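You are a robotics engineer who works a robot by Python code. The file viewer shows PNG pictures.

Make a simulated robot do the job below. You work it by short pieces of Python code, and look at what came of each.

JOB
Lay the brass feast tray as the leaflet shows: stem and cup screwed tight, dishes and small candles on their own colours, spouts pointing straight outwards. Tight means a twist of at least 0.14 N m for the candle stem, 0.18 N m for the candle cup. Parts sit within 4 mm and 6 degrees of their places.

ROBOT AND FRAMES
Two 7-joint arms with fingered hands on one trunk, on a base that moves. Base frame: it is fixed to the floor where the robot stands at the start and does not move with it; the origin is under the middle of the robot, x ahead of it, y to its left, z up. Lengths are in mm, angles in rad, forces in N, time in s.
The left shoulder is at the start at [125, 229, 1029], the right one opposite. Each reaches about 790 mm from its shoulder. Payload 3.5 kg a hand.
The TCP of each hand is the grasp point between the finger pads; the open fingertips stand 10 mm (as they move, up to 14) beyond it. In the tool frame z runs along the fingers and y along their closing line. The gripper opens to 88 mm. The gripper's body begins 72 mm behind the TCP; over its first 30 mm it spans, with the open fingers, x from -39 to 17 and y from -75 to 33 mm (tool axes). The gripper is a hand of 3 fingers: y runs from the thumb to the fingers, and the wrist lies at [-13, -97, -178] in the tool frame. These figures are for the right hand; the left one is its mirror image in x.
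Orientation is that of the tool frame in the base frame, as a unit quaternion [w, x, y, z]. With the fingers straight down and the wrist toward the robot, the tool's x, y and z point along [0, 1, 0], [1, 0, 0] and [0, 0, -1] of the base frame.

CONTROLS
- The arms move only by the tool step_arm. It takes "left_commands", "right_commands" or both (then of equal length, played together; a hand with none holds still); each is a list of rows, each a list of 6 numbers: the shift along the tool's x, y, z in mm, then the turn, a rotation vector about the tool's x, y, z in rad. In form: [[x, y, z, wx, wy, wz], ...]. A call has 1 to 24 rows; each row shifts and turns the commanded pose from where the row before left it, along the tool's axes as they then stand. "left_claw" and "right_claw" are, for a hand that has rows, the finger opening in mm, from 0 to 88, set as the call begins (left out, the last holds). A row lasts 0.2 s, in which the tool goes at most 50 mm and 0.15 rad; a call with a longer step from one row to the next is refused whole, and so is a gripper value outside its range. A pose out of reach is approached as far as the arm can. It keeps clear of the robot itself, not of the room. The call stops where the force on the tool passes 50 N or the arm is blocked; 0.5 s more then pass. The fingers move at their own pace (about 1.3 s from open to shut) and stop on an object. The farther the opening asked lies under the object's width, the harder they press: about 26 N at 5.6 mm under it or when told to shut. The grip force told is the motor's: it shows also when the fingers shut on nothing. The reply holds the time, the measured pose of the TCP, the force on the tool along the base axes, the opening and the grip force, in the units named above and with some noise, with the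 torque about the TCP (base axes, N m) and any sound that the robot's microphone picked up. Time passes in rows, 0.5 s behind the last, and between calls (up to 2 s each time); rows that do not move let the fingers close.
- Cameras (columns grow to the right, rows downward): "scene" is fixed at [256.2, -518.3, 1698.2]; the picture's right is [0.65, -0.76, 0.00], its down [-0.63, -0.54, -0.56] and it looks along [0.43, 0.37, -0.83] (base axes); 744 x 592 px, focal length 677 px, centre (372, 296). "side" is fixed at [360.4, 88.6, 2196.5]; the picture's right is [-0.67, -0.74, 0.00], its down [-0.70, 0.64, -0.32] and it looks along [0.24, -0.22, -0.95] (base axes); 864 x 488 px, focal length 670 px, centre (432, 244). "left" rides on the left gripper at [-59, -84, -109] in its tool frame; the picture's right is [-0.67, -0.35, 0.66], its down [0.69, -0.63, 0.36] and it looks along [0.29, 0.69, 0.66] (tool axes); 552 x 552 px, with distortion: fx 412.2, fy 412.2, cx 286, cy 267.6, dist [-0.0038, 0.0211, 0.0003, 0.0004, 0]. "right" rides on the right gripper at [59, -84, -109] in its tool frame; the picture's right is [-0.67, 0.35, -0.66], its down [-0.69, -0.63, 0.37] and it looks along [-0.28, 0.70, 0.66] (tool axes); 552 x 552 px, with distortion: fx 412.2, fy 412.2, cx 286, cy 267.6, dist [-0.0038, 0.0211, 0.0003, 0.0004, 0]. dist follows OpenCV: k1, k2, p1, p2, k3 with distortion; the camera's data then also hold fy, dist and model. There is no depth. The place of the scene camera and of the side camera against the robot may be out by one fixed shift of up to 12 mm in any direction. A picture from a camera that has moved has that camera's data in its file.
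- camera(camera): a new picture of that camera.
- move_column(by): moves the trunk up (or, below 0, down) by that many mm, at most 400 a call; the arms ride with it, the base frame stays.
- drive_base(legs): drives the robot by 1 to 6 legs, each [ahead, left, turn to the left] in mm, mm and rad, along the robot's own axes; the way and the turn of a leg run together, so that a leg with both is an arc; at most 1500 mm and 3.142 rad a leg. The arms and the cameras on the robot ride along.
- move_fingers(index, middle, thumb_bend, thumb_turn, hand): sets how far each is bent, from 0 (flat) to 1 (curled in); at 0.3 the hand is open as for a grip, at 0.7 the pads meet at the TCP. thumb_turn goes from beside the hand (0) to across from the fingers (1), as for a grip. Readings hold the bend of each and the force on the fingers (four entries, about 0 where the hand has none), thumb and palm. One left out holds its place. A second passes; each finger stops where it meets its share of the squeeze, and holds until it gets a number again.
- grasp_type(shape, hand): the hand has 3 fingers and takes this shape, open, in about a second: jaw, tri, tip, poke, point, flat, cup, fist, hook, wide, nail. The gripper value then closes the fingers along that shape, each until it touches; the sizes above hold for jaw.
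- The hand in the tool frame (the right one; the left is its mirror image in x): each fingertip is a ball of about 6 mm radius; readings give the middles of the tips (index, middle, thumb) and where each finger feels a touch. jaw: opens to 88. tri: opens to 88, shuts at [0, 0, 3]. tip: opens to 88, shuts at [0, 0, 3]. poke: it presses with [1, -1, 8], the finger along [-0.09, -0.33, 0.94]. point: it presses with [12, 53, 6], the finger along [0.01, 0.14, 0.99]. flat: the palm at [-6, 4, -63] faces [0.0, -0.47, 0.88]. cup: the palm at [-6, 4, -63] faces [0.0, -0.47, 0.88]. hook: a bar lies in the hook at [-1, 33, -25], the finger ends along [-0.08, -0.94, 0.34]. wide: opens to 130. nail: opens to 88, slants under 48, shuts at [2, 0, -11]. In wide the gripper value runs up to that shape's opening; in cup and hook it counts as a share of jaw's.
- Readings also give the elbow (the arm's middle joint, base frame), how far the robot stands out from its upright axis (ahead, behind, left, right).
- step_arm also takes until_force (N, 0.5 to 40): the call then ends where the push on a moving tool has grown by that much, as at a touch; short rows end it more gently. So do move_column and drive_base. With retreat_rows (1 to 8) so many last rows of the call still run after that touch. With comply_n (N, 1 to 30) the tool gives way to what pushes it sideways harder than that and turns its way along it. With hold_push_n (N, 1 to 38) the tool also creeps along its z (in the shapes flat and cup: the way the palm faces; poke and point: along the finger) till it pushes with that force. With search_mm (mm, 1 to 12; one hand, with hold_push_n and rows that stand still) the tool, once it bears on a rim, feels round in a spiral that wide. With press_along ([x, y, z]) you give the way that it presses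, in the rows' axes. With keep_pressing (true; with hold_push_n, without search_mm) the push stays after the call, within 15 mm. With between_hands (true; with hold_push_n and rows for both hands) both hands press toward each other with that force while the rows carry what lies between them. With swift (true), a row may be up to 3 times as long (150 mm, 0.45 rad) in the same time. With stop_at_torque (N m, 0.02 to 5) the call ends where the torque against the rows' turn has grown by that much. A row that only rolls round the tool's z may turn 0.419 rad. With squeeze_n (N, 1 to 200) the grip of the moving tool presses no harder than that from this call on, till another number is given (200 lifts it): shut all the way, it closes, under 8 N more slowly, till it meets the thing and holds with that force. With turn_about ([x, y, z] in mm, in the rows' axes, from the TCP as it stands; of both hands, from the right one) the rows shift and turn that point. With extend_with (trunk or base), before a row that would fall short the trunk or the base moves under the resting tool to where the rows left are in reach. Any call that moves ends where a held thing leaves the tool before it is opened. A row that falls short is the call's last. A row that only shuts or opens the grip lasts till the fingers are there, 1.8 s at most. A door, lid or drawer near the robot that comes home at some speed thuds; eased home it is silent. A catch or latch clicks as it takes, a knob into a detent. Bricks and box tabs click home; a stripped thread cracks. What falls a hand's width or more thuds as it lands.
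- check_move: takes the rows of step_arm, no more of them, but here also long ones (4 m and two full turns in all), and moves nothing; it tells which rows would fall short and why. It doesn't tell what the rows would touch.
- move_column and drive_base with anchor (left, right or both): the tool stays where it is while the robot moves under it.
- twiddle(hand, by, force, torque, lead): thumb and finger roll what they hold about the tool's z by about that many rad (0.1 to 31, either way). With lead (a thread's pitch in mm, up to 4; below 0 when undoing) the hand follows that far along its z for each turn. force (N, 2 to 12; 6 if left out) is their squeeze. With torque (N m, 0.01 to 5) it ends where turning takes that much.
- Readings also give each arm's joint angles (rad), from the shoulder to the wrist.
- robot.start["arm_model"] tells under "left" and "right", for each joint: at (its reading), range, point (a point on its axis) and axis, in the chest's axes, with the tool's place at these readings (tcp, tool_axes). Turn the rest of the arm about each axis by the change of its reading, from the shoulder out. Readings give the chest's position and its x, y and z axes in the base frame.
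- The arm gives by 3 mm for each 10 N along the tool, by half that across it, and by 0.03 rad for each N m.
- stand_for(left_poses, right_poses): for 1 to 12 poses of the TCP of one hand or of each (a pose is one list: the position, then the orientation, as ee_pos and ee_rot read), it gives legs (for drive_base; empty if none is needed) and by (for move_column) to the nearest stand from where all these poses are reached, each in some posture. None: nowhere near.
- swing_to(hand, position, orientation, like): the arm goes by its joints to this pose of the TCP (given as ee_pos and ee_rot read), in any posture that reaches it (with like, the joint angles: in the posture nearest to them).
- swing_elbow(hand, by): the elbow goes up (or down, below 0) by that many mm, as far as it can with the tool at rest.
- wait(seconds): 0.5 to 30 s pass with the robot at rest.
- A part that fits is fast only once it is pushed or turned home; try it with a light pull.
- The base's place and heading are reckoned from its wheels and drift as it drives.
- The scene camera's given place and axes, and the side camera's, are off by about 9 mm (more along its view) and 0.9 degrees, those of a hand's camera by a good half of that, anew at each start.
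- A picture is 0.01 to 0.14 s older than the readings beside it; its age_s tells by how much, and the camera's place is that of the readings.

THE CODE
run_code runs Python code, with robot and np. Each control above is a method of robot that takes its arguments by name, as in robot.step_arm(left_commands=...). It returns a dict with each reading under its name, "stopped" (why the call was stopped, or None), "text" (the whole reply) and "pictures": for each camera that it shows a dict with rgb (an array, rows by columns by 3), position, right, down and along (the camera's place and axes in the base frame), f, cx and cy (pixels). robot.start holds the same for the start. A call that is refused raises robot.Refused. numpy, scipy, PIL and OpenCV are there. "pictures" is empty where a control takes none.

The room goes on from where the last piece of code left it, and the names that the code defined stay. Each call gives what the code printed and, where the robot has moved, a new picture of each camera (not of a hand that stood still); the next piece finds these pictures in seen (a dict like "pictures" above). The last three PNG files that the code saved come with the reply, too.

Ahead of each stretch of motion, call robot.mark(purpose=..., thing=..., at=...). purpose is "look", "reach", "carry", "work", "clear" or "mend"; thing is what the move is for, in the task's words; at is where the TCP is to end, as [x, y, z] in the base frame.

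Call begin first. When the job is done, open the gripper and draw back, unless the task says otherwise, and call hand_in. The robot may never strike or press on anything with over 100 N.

Request:
begin()

```text
The code runs in /workdir/runs/start0.
time_s: 0.0
left_ee_pos: [467.3, 12.4, 1154.9]
left_ee_rot: [0.0, 0.707, 0.707, 0.0]
left_ft_force: [-0.5, 0.0, 1.0]
left_wrist_torque: [0.03, 0.01, 0.01]
left_opening: 87.7
left_gripper_force: 0.0
left_shape: jaw
left_bend: [0.3, 0.3, 0.3, 0.97]
left_finger forces: [0.1, 0.0, 0.1, 0.1, 0.0, 0.0]
left_fingertips: [[-5.2, 48.5, 2.0], [8.7, 49.5, 3.4], [-0.6, -49.1, 0.3]]
left_joint angles: [2.709, 0.897, -1.393, 1.653, 2.478, -2.051, 2.04]
left_elbow: [315.1, 298.8, 1256.9]
right_ee_pos: [402.4, -381.5, 1082.6]
right_ee_rot: [-0.001, 0.707, 0.707, 0.0]
right_ft_force: [0.6, -0.1, -0.2]
right_wrist_torque: [0.0, 0.0, 0.0]
right_opening: 87.7
right_gripper_force: 0.0
right_shape: jaw
right_bend: [0.3, 0.3, 0.3, 0.97]
right_finger forces: [0.0, 0.1, 0.1, 0.0, 0.1, 0.0]
right_fingertips: [[4.2, 48.8, 2.2], [-9.4, 49.5, 2.9], [0.0, -50.5, 1.3]]
right_joint angles: [1.21, 2.562, -0.515, 2.07, 2.655, -1.269, 0.62]
right_elbow: [25.4, -437.4, 1202.5]
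trunk travel left (down, up): [-100.0, 355.0]
robot x, y, heading: [2.5, 1.7, 0.004]
stands out: [531.0, 241.0, 353.0, 514.0]
chest position: [70.7, -1.5, 1008.2]
chest axes: [[0.9451, 0.0004, -0.3267], [0.0, 1.0, 0.0011], [0.3267, -0.0011, 0.9451]]
at 0 s; pictures: scene, right, left, side
```

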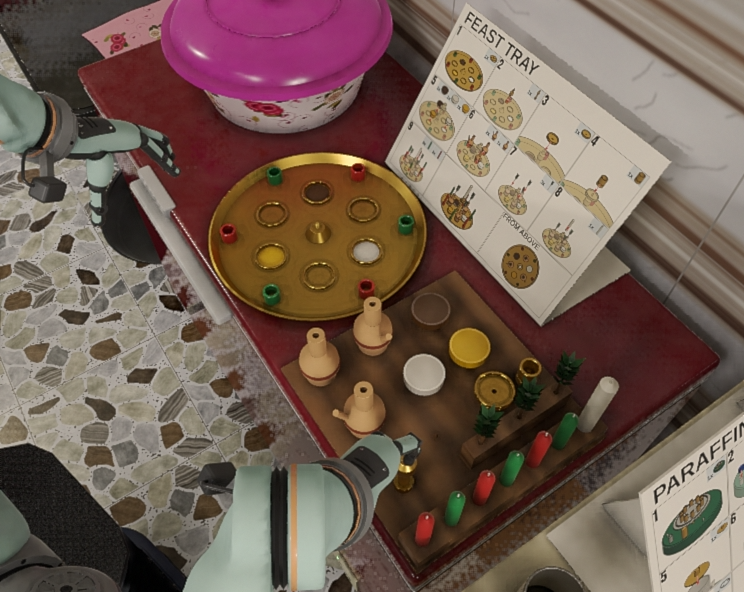

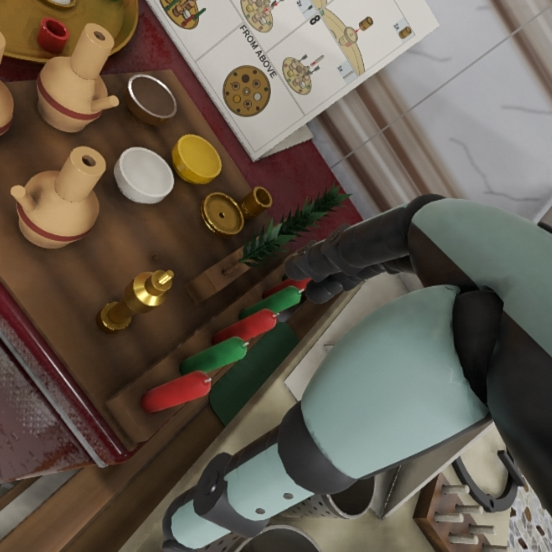

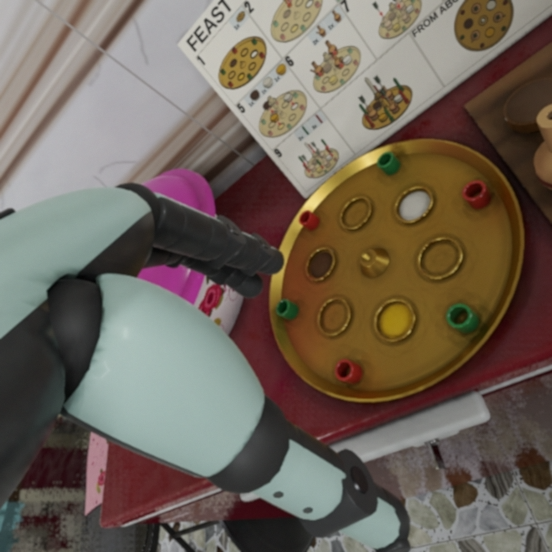

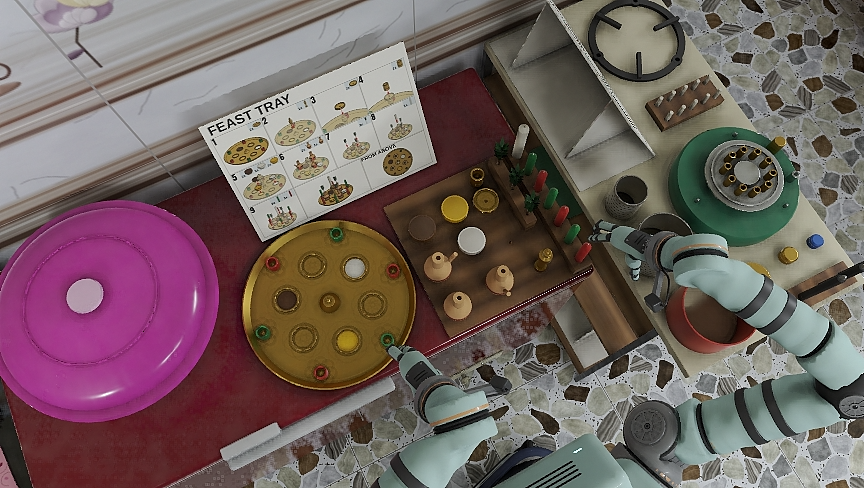

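```python
from PIL import Image
import cv2, os
print(robot.start.keys())
P=robot.start['pictures']
for k,v in P.items():
    print(k,{a:(b if a!='rgb' else b.shape) for a,b in v.items()})
print(robot.start['arm_model'])
def crop(img,box,s,name,grid=False):
    x0,y0,x1,y1=box
    im=Image.fromarray(np.asarray(img).astype(np.uint8)).crop(box).resize((int((x1-x0)*s),int((y1-y0)*s)),Image.BICUBIC)
    im.save(name); return im
crop(P['scene']['rgb'],(380,0,680,330),4,'a.png')
crop(P['side']['rgb'],(190,35,450,250),5,'b.png')
crop(P['left']['rgb'],(170,0,552,210),4,'c.png')
```

```text
dict_keys(['stopped', 'text', 'time_s', 'left_ee_pos', 'left_ee_rot', 'left_ft_force', 'left_wrist_torque', 'left_opening', 'left_gripper_force', 'left_shape', 'left_bend', 'left_finger forces', 'left_fingertips', 'left_joint angles', 'left_elbow', 'right_ee_pos', 'right_ee_rot', 'right_ft_force', 'right_wrist_torque', 'right_opening', 'right_gripper_force', 'right_shape', 'right_bend', 'right_finger forces', 'right_fingertips', 'right_joint angles', 'right_elbow', 'trunk travel left (down, up)', 'robot x, y, heading', 'stands out', 'chest position', 'chest axes', 'pictures', 'arm_model'])
scene {'position': array([ 256.2, -518.3, 1698.2]), 'right': array([ 0.6489, -0.7609,  0.    ]), 'down': array([-0.6279, -0.5355, -0.5647]), 'along': array([ 0.4297,  0.3665, -0.8253]), 'f': 677.4, 'cx': 372.0, 'cy': 296.0, 'age_s': 0.026, 'rgb': (592, 744, 3)}
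right {'position': array([ 318.8, -321.7, 1191.2]), 'right': array([ 0.3502, -0.6697,  0.6548]), 'down': array([-0.6285, -0.6864, -0.3659]), 'along': array([ 0.6945, -0.2834, -0.6614]), 'f': 412.2, 'cx': 286.0, 'cy': 267.6, 'fy': 412.2, 'dist': array([-0.0038,  0.0211,  0.0003,  0.0004,  0.    ]), 'model': 'radial', 'age_s': 0.032, 'rgb': (552, 552, 3)}
left {'position': array([ 383.7,  -46.1, 1265.7]), 'right': array([-0.3475, -0.6701, -0.6559]), 'down': array([-0.6296,  0.6852, -0.3664]), 'along': array([ 0.6949,  0.2857, -0.66  ]), 'f': 412.2, 'cx': 286.0, 'cy': 267.6, 'fy': 412.2, 'dist': array([-0.0038,  0.0211,  0.0003,  0.0004,  0.    ]), 'model': 'radial', 'age_s': 0.034, 'rgb': (552, 552, 3)}
side {'position': array([ 360.4,   88.6, 2196.5]), 'right': array([-0.6712, -0.7413,  0.    ]), 'down': array([-0.7019,  0.6356, -0.3216]), 'along': array([ 0.2384, -0.2158, -0.9469]), 'f': 670.4, 'cx': 432.0, 'cy': 244.0, 'age_s': 0.024, 'rgb': (488, 864, 3)}
{'left': {'at': [2.70858, 0.89658, -1.39277, 1.65352, 2.47802, -2.05163, 2.03977], 'range': [[-1.15192, 2.96706], [-0.40143, 2.56563], [-2.56563, 2.56563], [0.03491, 2.51327], [-2.86234, 2.86234], [-2.86234, 2.86234], [-3.00197, 3.00197]], 'point': [[36.4, 174.1, 0.2], [44.7, 230.3, 36.5], [75.8, 258.8, 116.3], [150.4, 298.0, 311.7], [164.2, 216.0, 359.6], [172.2, 27.3, 405.6], [217.9, 27.3, 375.0]], 'axis': [[0.0006, -0.9557, -0.2945], [-0.9091, -0.1232, 0.398], [-0.3443, -0.3156, -0.8842], [0.9363, -0.0453, -0.3484], [-0.0412, 0.9707, -0.2369], [-0.8454, 0.3905, -0.3646], [-0.8311, 0.001, 0.5562]], 'slides': [False, False, False, False, False, False, False], 'tcp': [322.2, 14.4, 269.6], 'tool_axes': [[-0.0002, 1.0, -0.002], [0.9443, 0.0008, 0.329], [0.329, -0.0018, -0.9443]]}, 'right': {'at': [1.20986, 2.56267, -0.51505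, 2.07066, 2.65412, -1.26885, 0.62012], 'range': [[-1.15192, 2.96706], [-0.40143, 2.56563], [-2.56563, 2.56563], [0.03491, 2.51327], [-2.86234, 2.86234], [-2.86234, 2.86234], [-3.00197, 3.00197]], 'point': [[36.3, -171.9, 0.6], [54.9, -235.5, 13.0], [0.8, -295.9, 52.9], [-106.3, -439.6, 167.4], [-33.2, -436.5, 229.4], [135.1, -391.1, 315.4], [180.8, -391.1, 284.8]], 'axis': [[-0.0013, -0.955, 0.2965], [-0.3502, -0.2773, -0.8947], [-0.5986, -0.6685, 0.4415], [-0.4545, 0.7372, 0.5], [0.8658, 0.2339, 0.4423], [0.6959, -0.7042, 0.1408], [0.8309, -0.0004, -0.5565]], 'slides': [False, False, False, False, False, False, False], 'tcp': [285.1, -378.5, 179.3], 'tool_axes': [[-0.0004, 1.0, -0.0013], [0.9444, 0.0009, 0.3287], [0.3287, -0.0011, -0.9444]]}}
at 0 s; pictures: a.png, b.png, c.png
```

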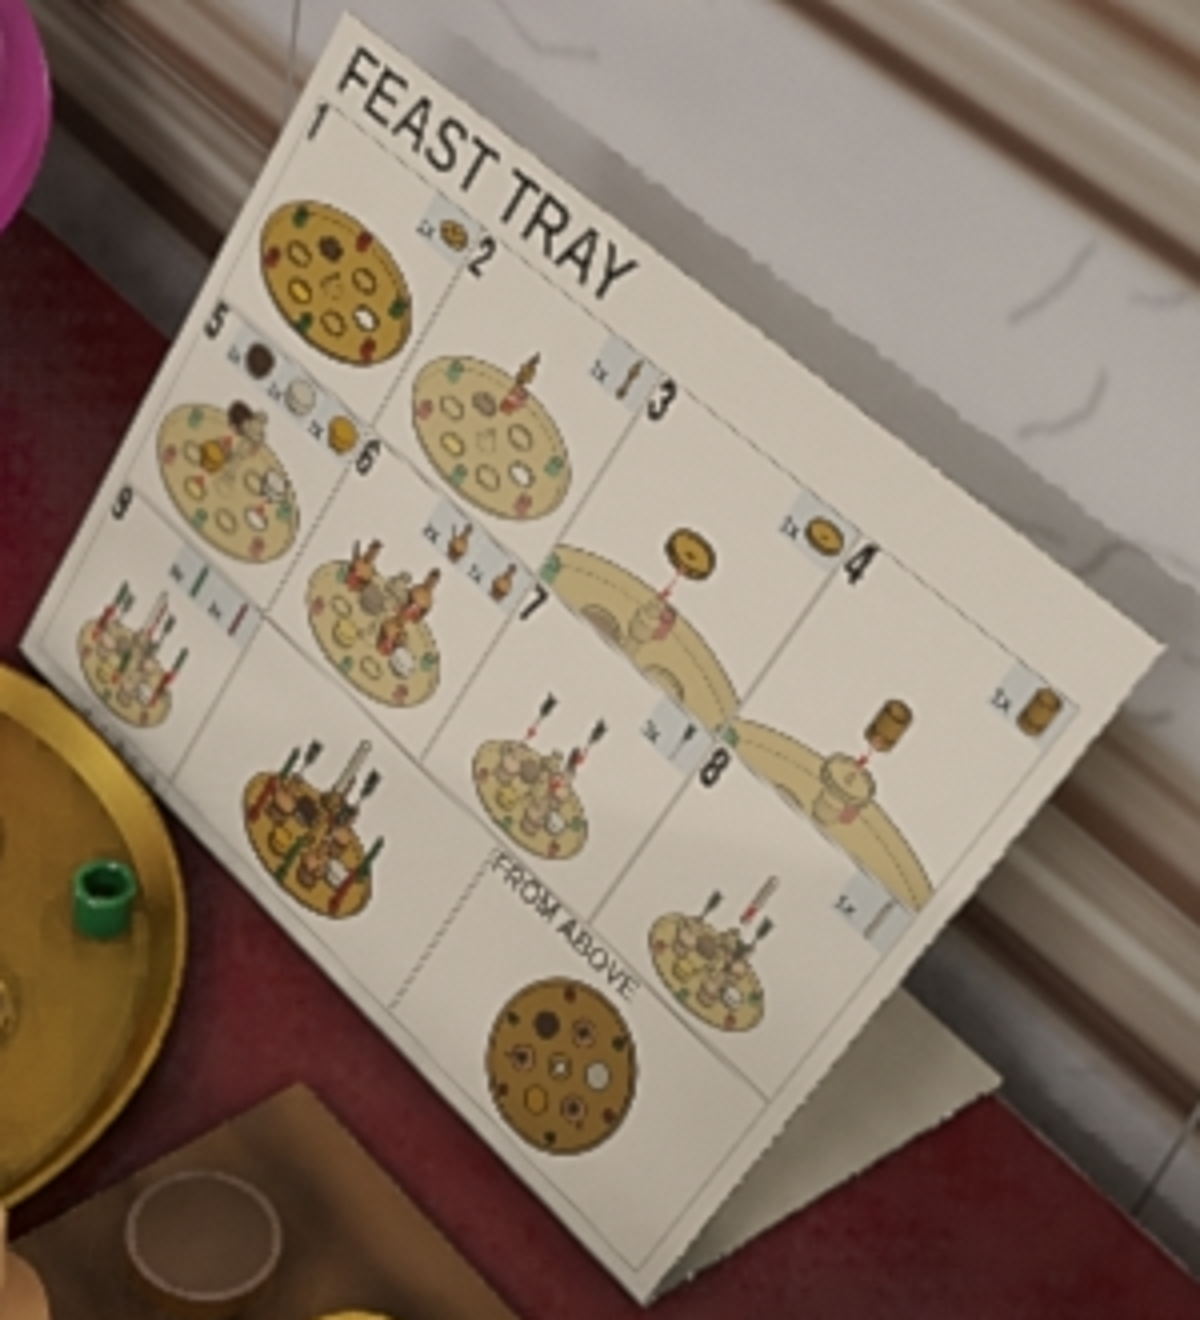

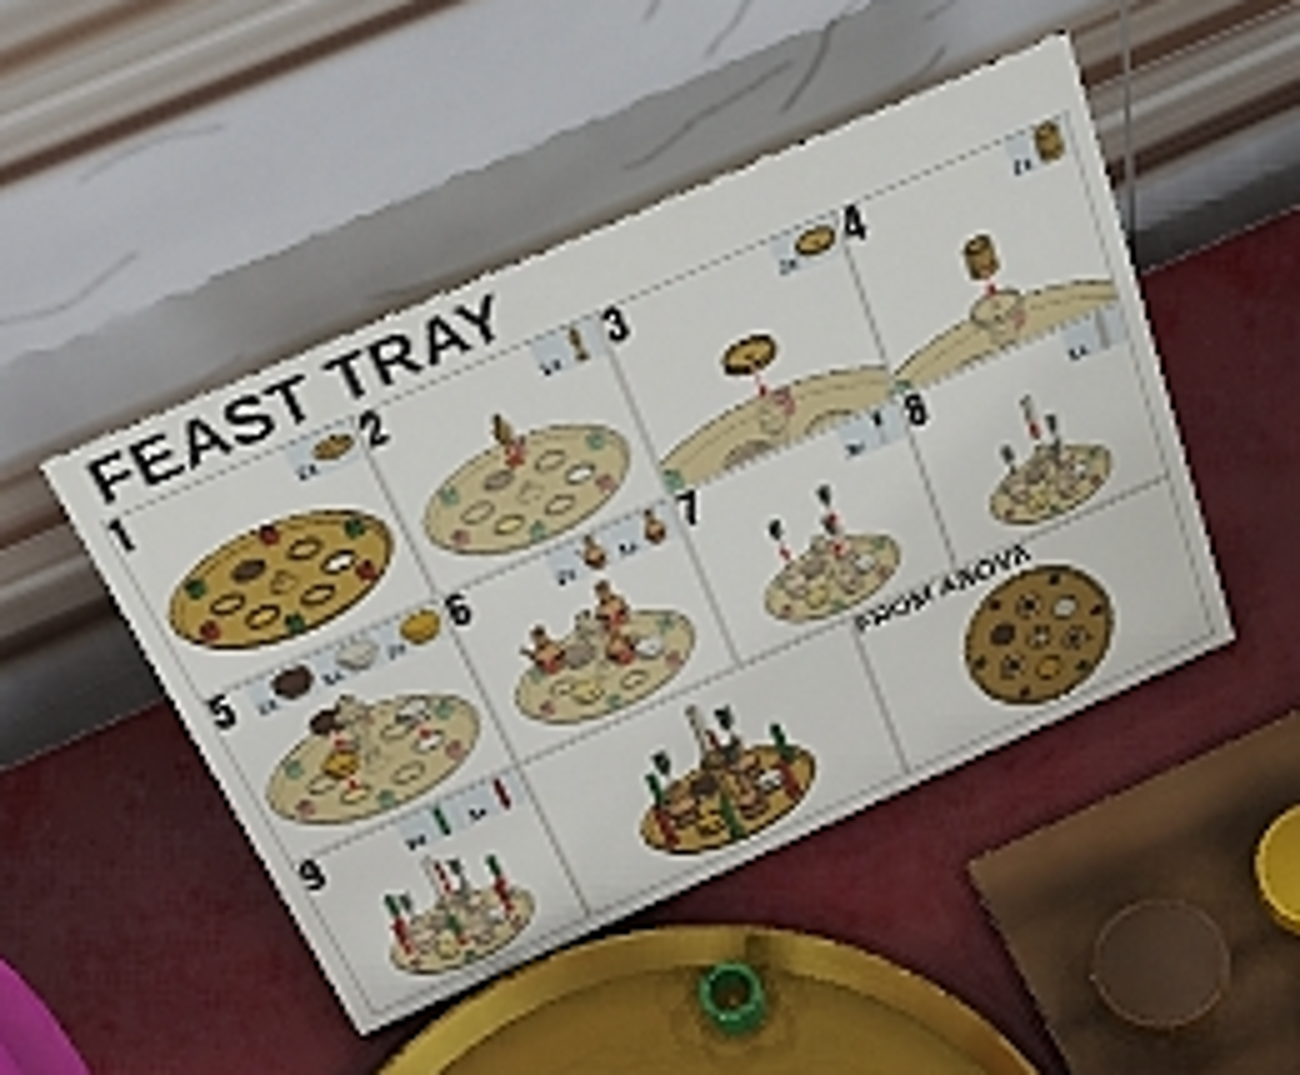

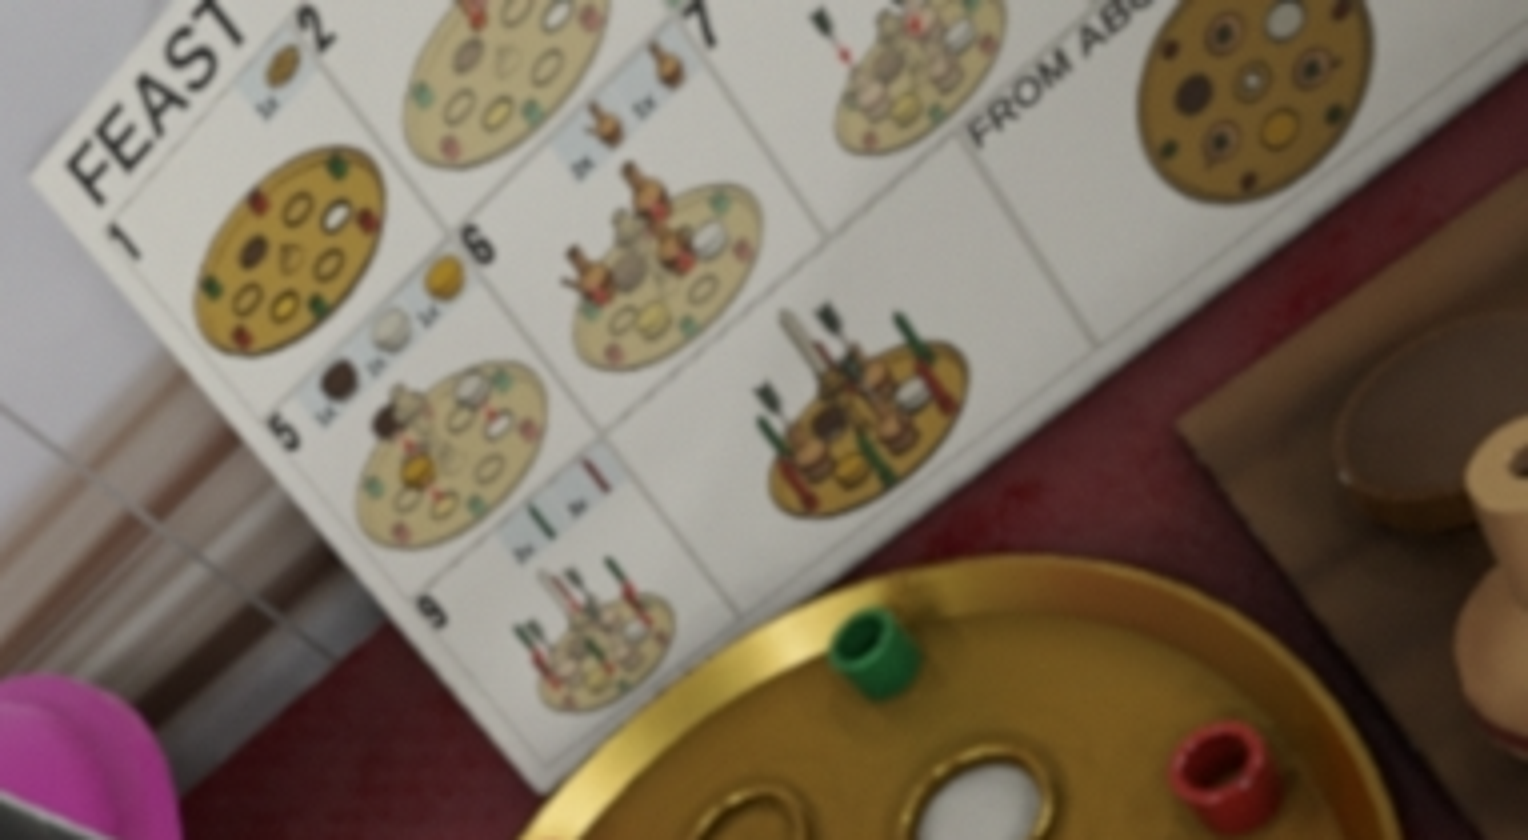

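```python
def avg(cam,n=6):
    ims=[];
    for i in range(n):
        r=robot.camera(camera=cam); p=r['pictures'][cam]; ims.append(p['rgb'].astype(float))
    p=dict(p); p['rgb']=np.mean(ims,0); return p
S0={c:avg(c) for c in ['scene','side','left','right']}
def rect(img,pts,W,H,name):
    M=cv2.getPerspectiveTransform(np.float32(pts),np.float32([[0,0],[W,0],[W,H],[0,H]]))
    o=cv2.warpPerspective(img.astype(np.float32),M,(W,H),flags=cv2.INTER_CUBIC)
    Image.fromarray(np.clip(o,0,255).astype(np.uint8)).save(name)
rect(S0['scene']['rgb'],[(466,3),(671,161),(541,326),(385,162)],1500,1150,'a.png')
crop(S0['scene']['rgb'],(270,260,640,590),4,'b.png')
crop(S0['right']['rgb'],(0,0,370,450),3.5,'c.png')
```

```text
at 0 s; pictures: a.png, b.png, c.png
```

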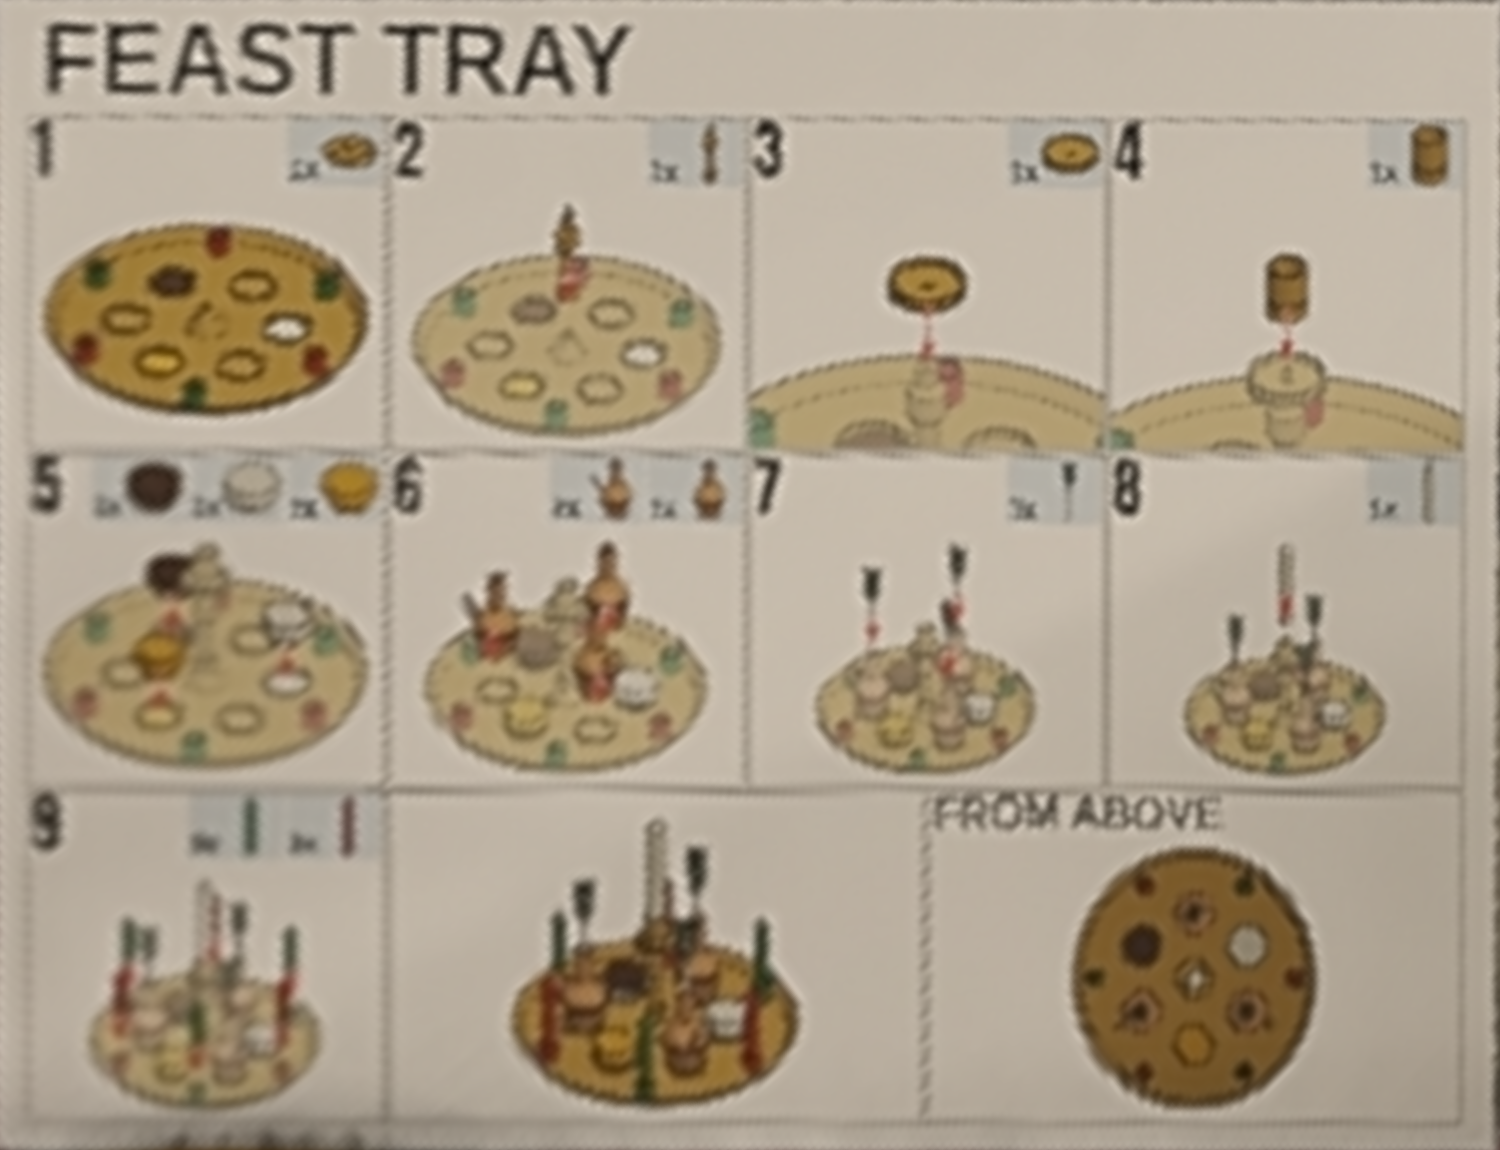

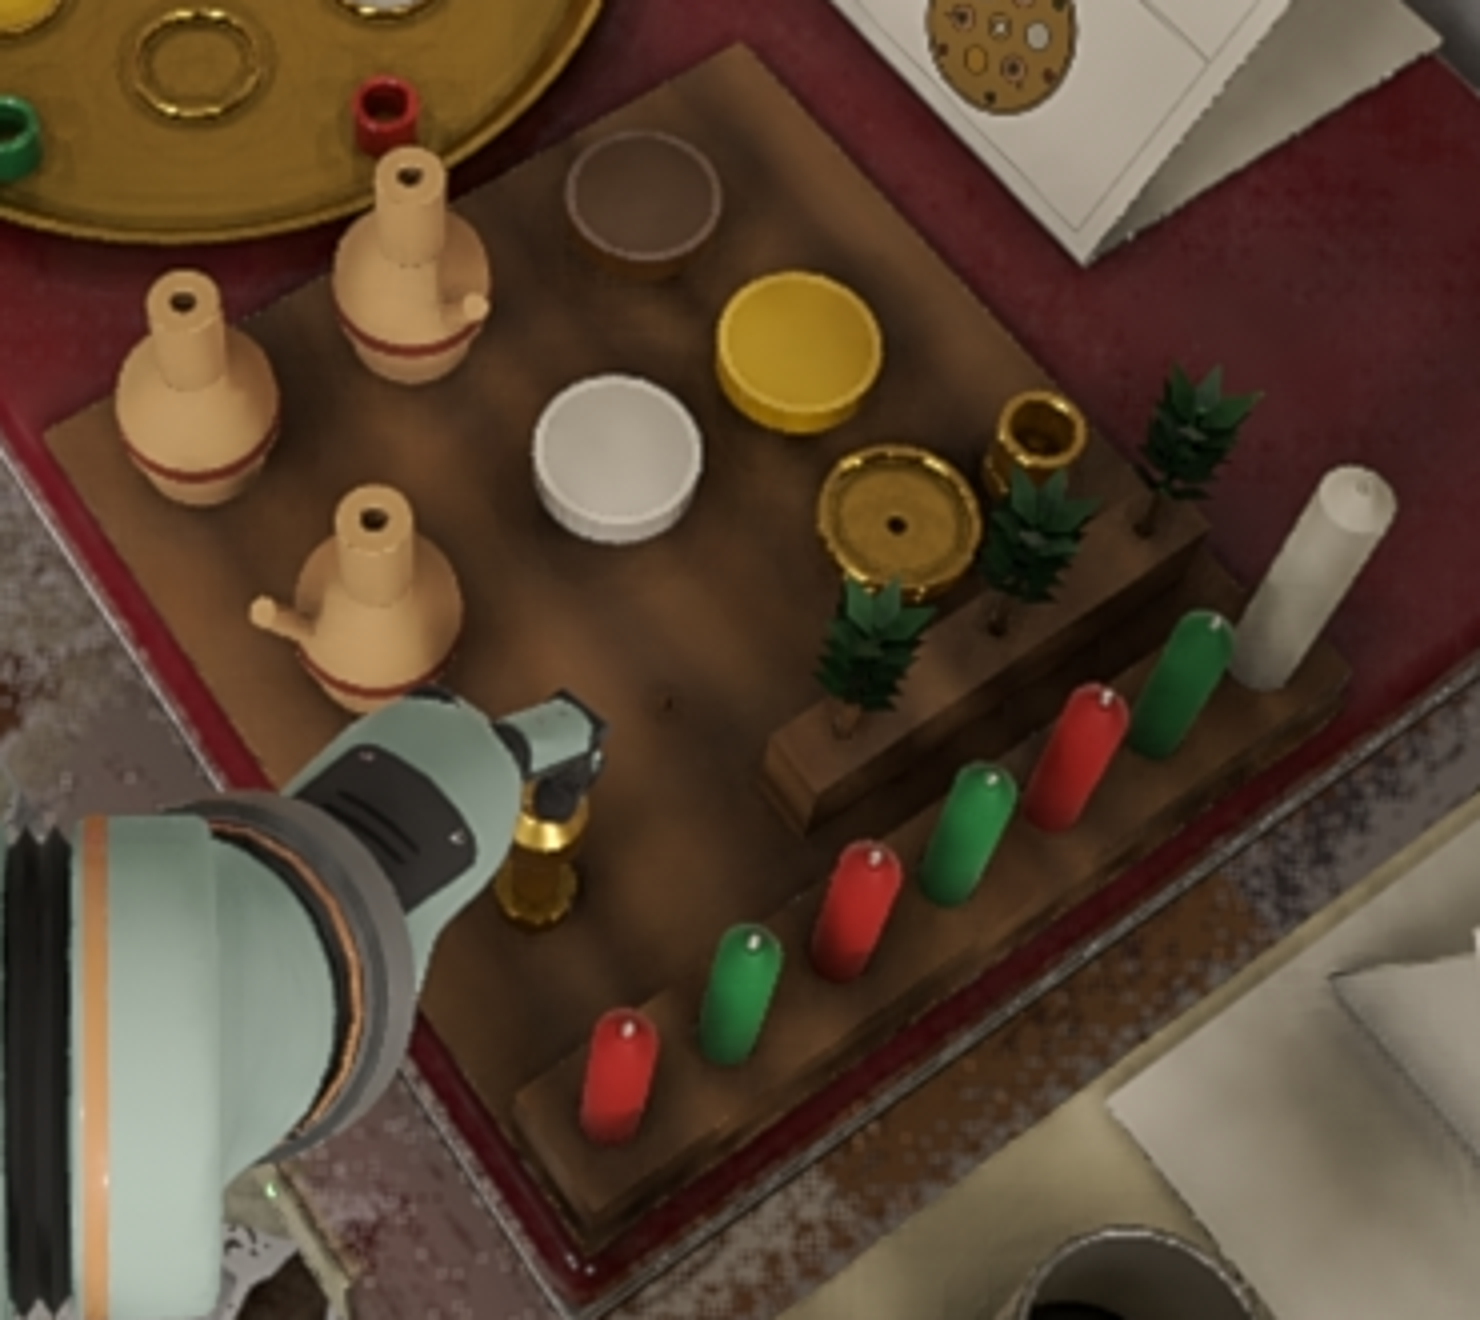

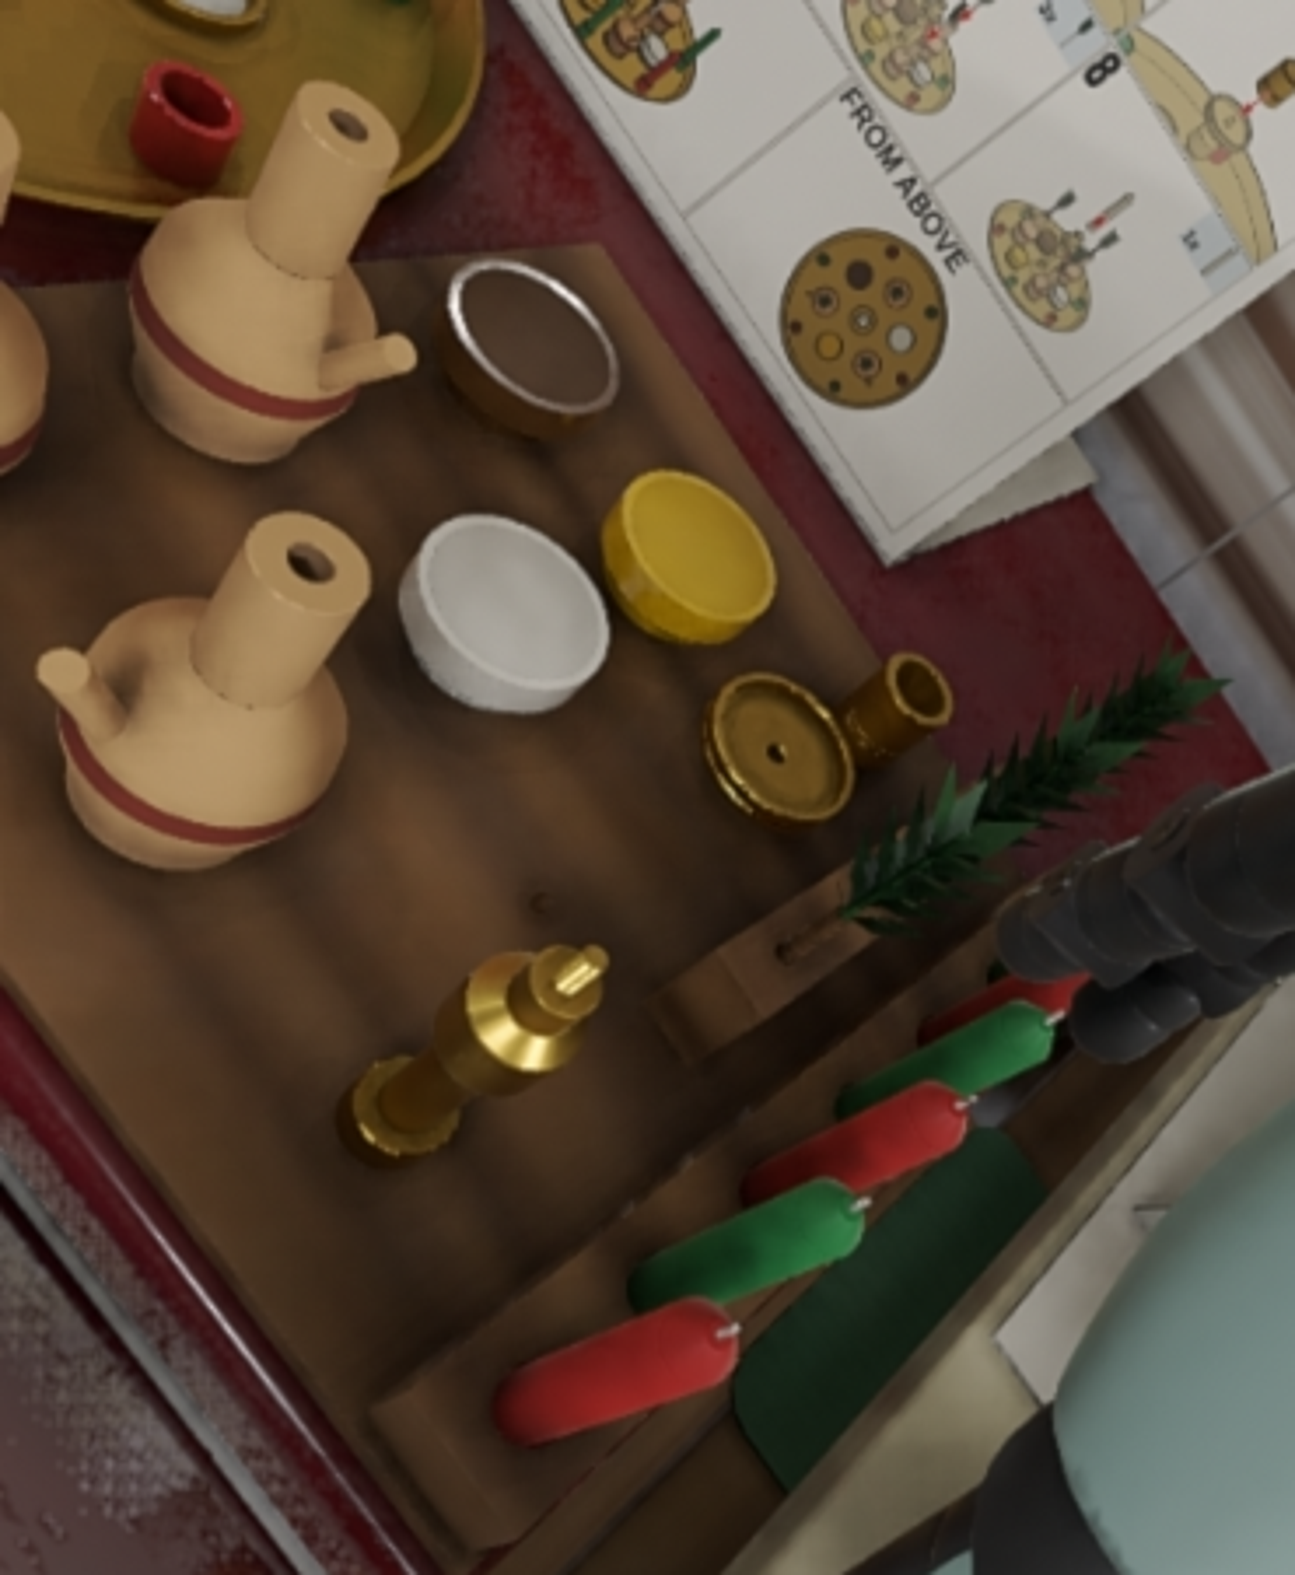

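```python
crop(S0['right']['rgb'],(215,55,280,125),16,'a.png')
crop(S0['scene']['rgb'],(200,140,440,330),6,'b.png')
crop(S0['left']['rgb'],(260,130,540,410),5,'c.png')
```

```text
at 0 s; pictures: a.png, b.png, c.png
```

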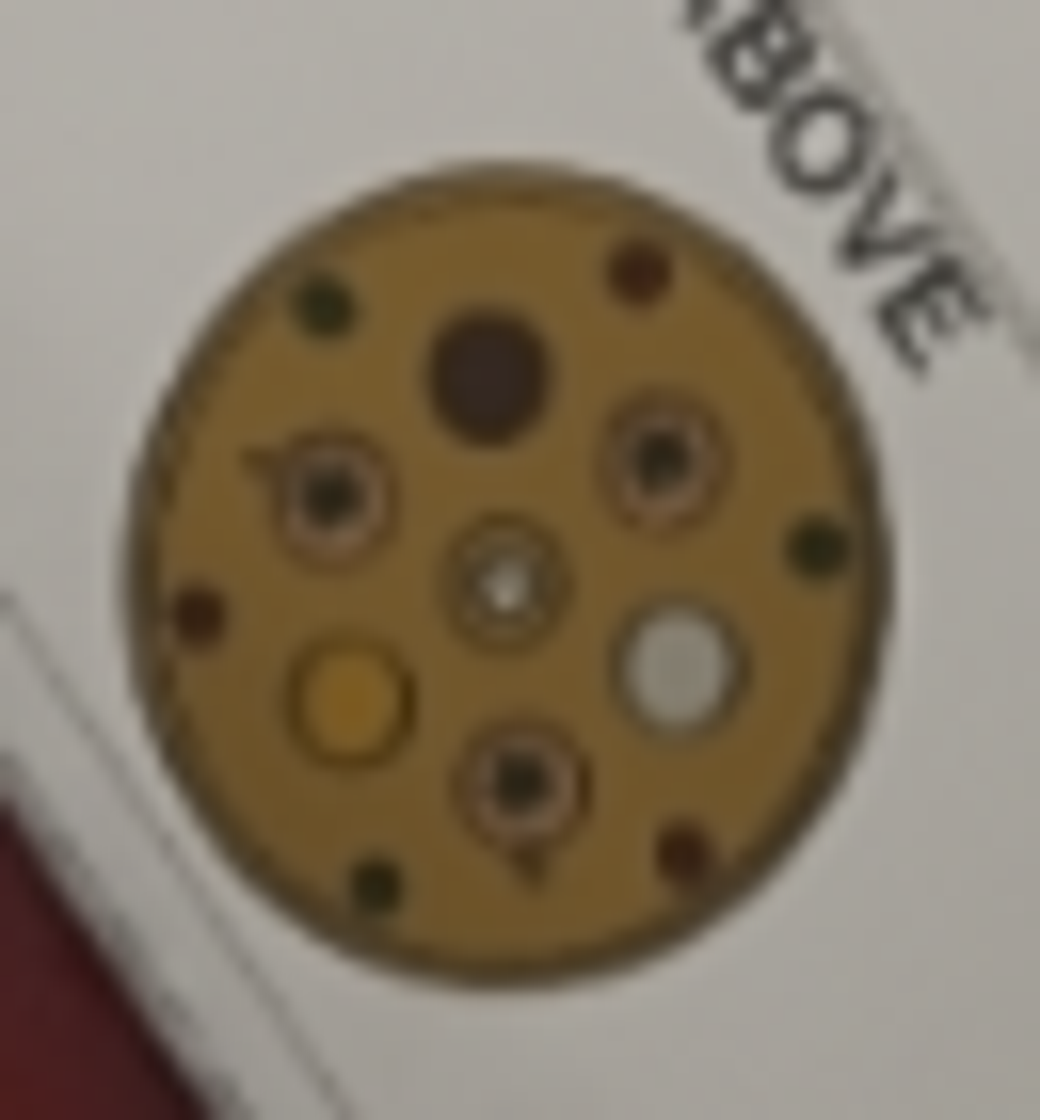

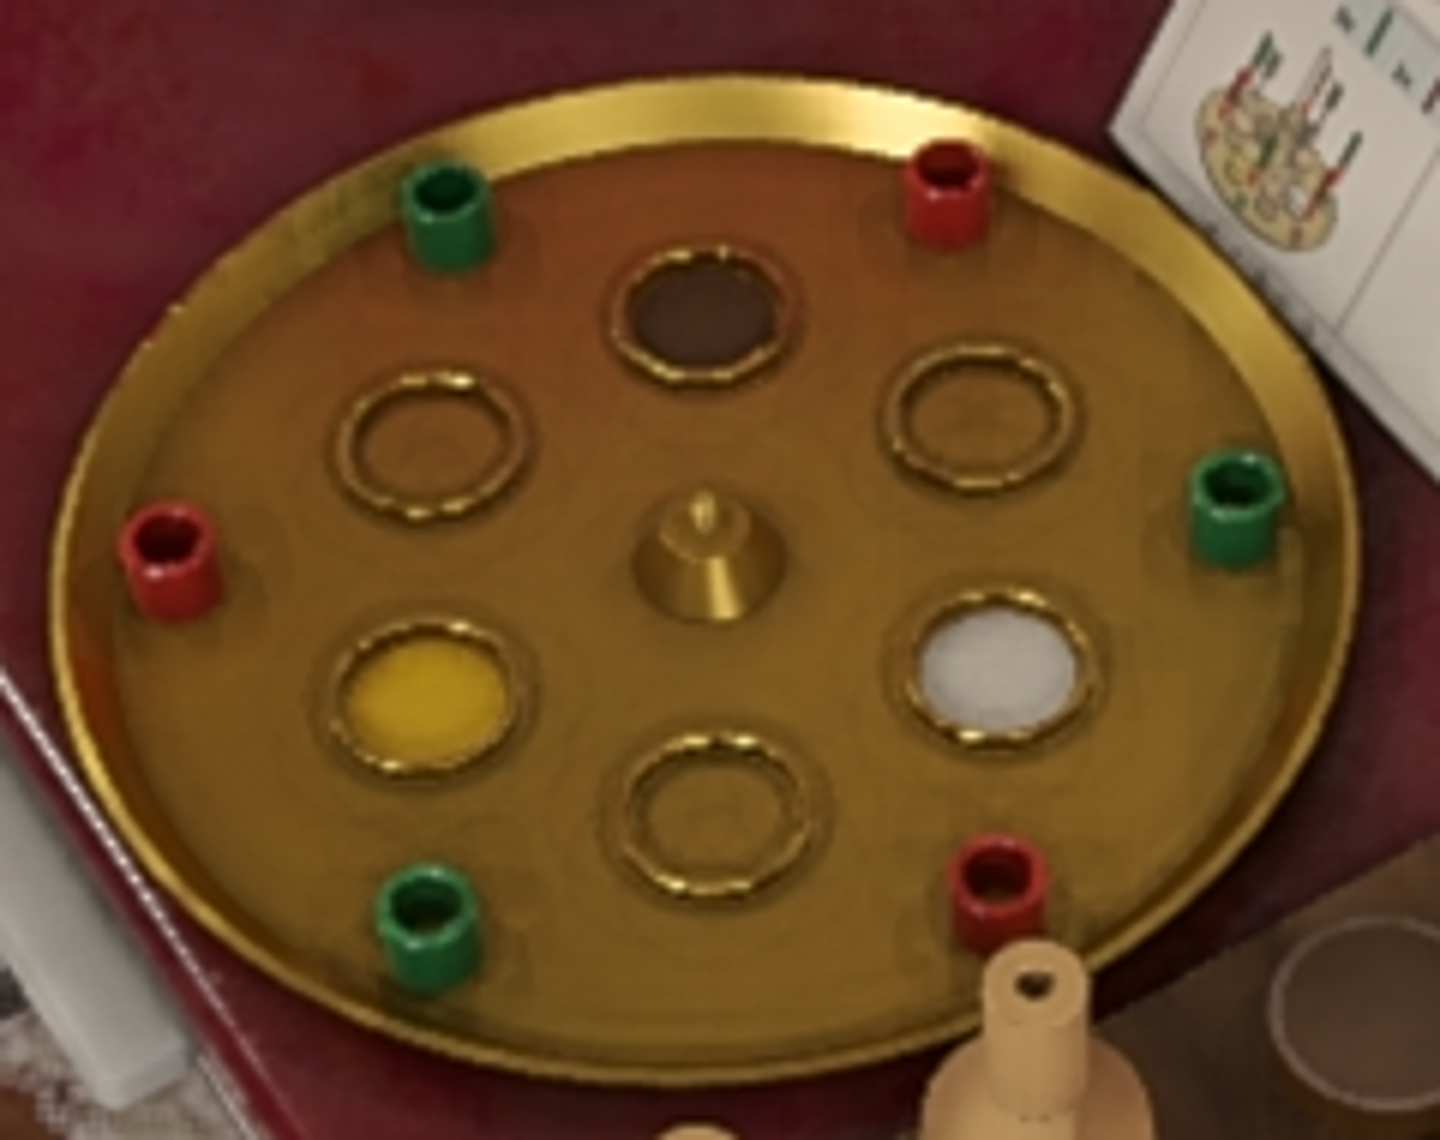

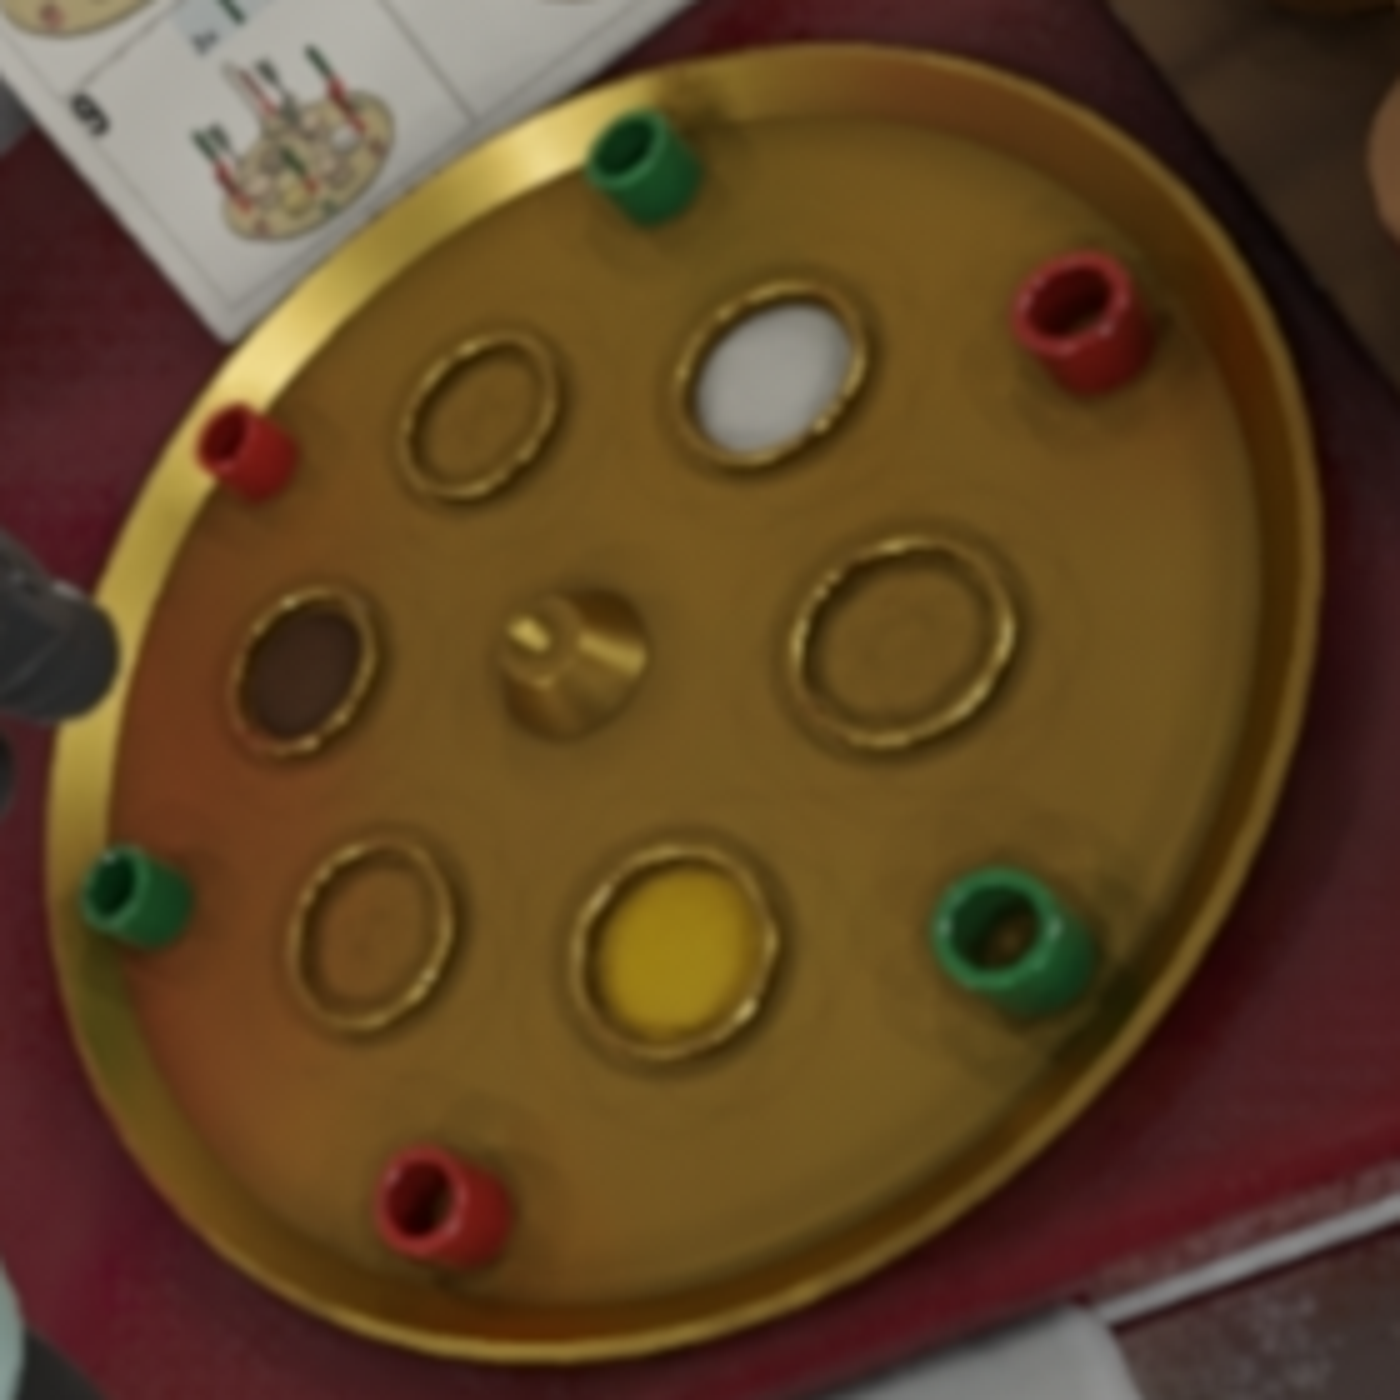

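```python
crop(S0['side']['rgb'],(235,210,425,400),7,'a.png')
crop(S0['side']['rgb'],(380,115,610,345),6,'b.png')
```

```text
at 0 s; pictures: a.png, b.png
```

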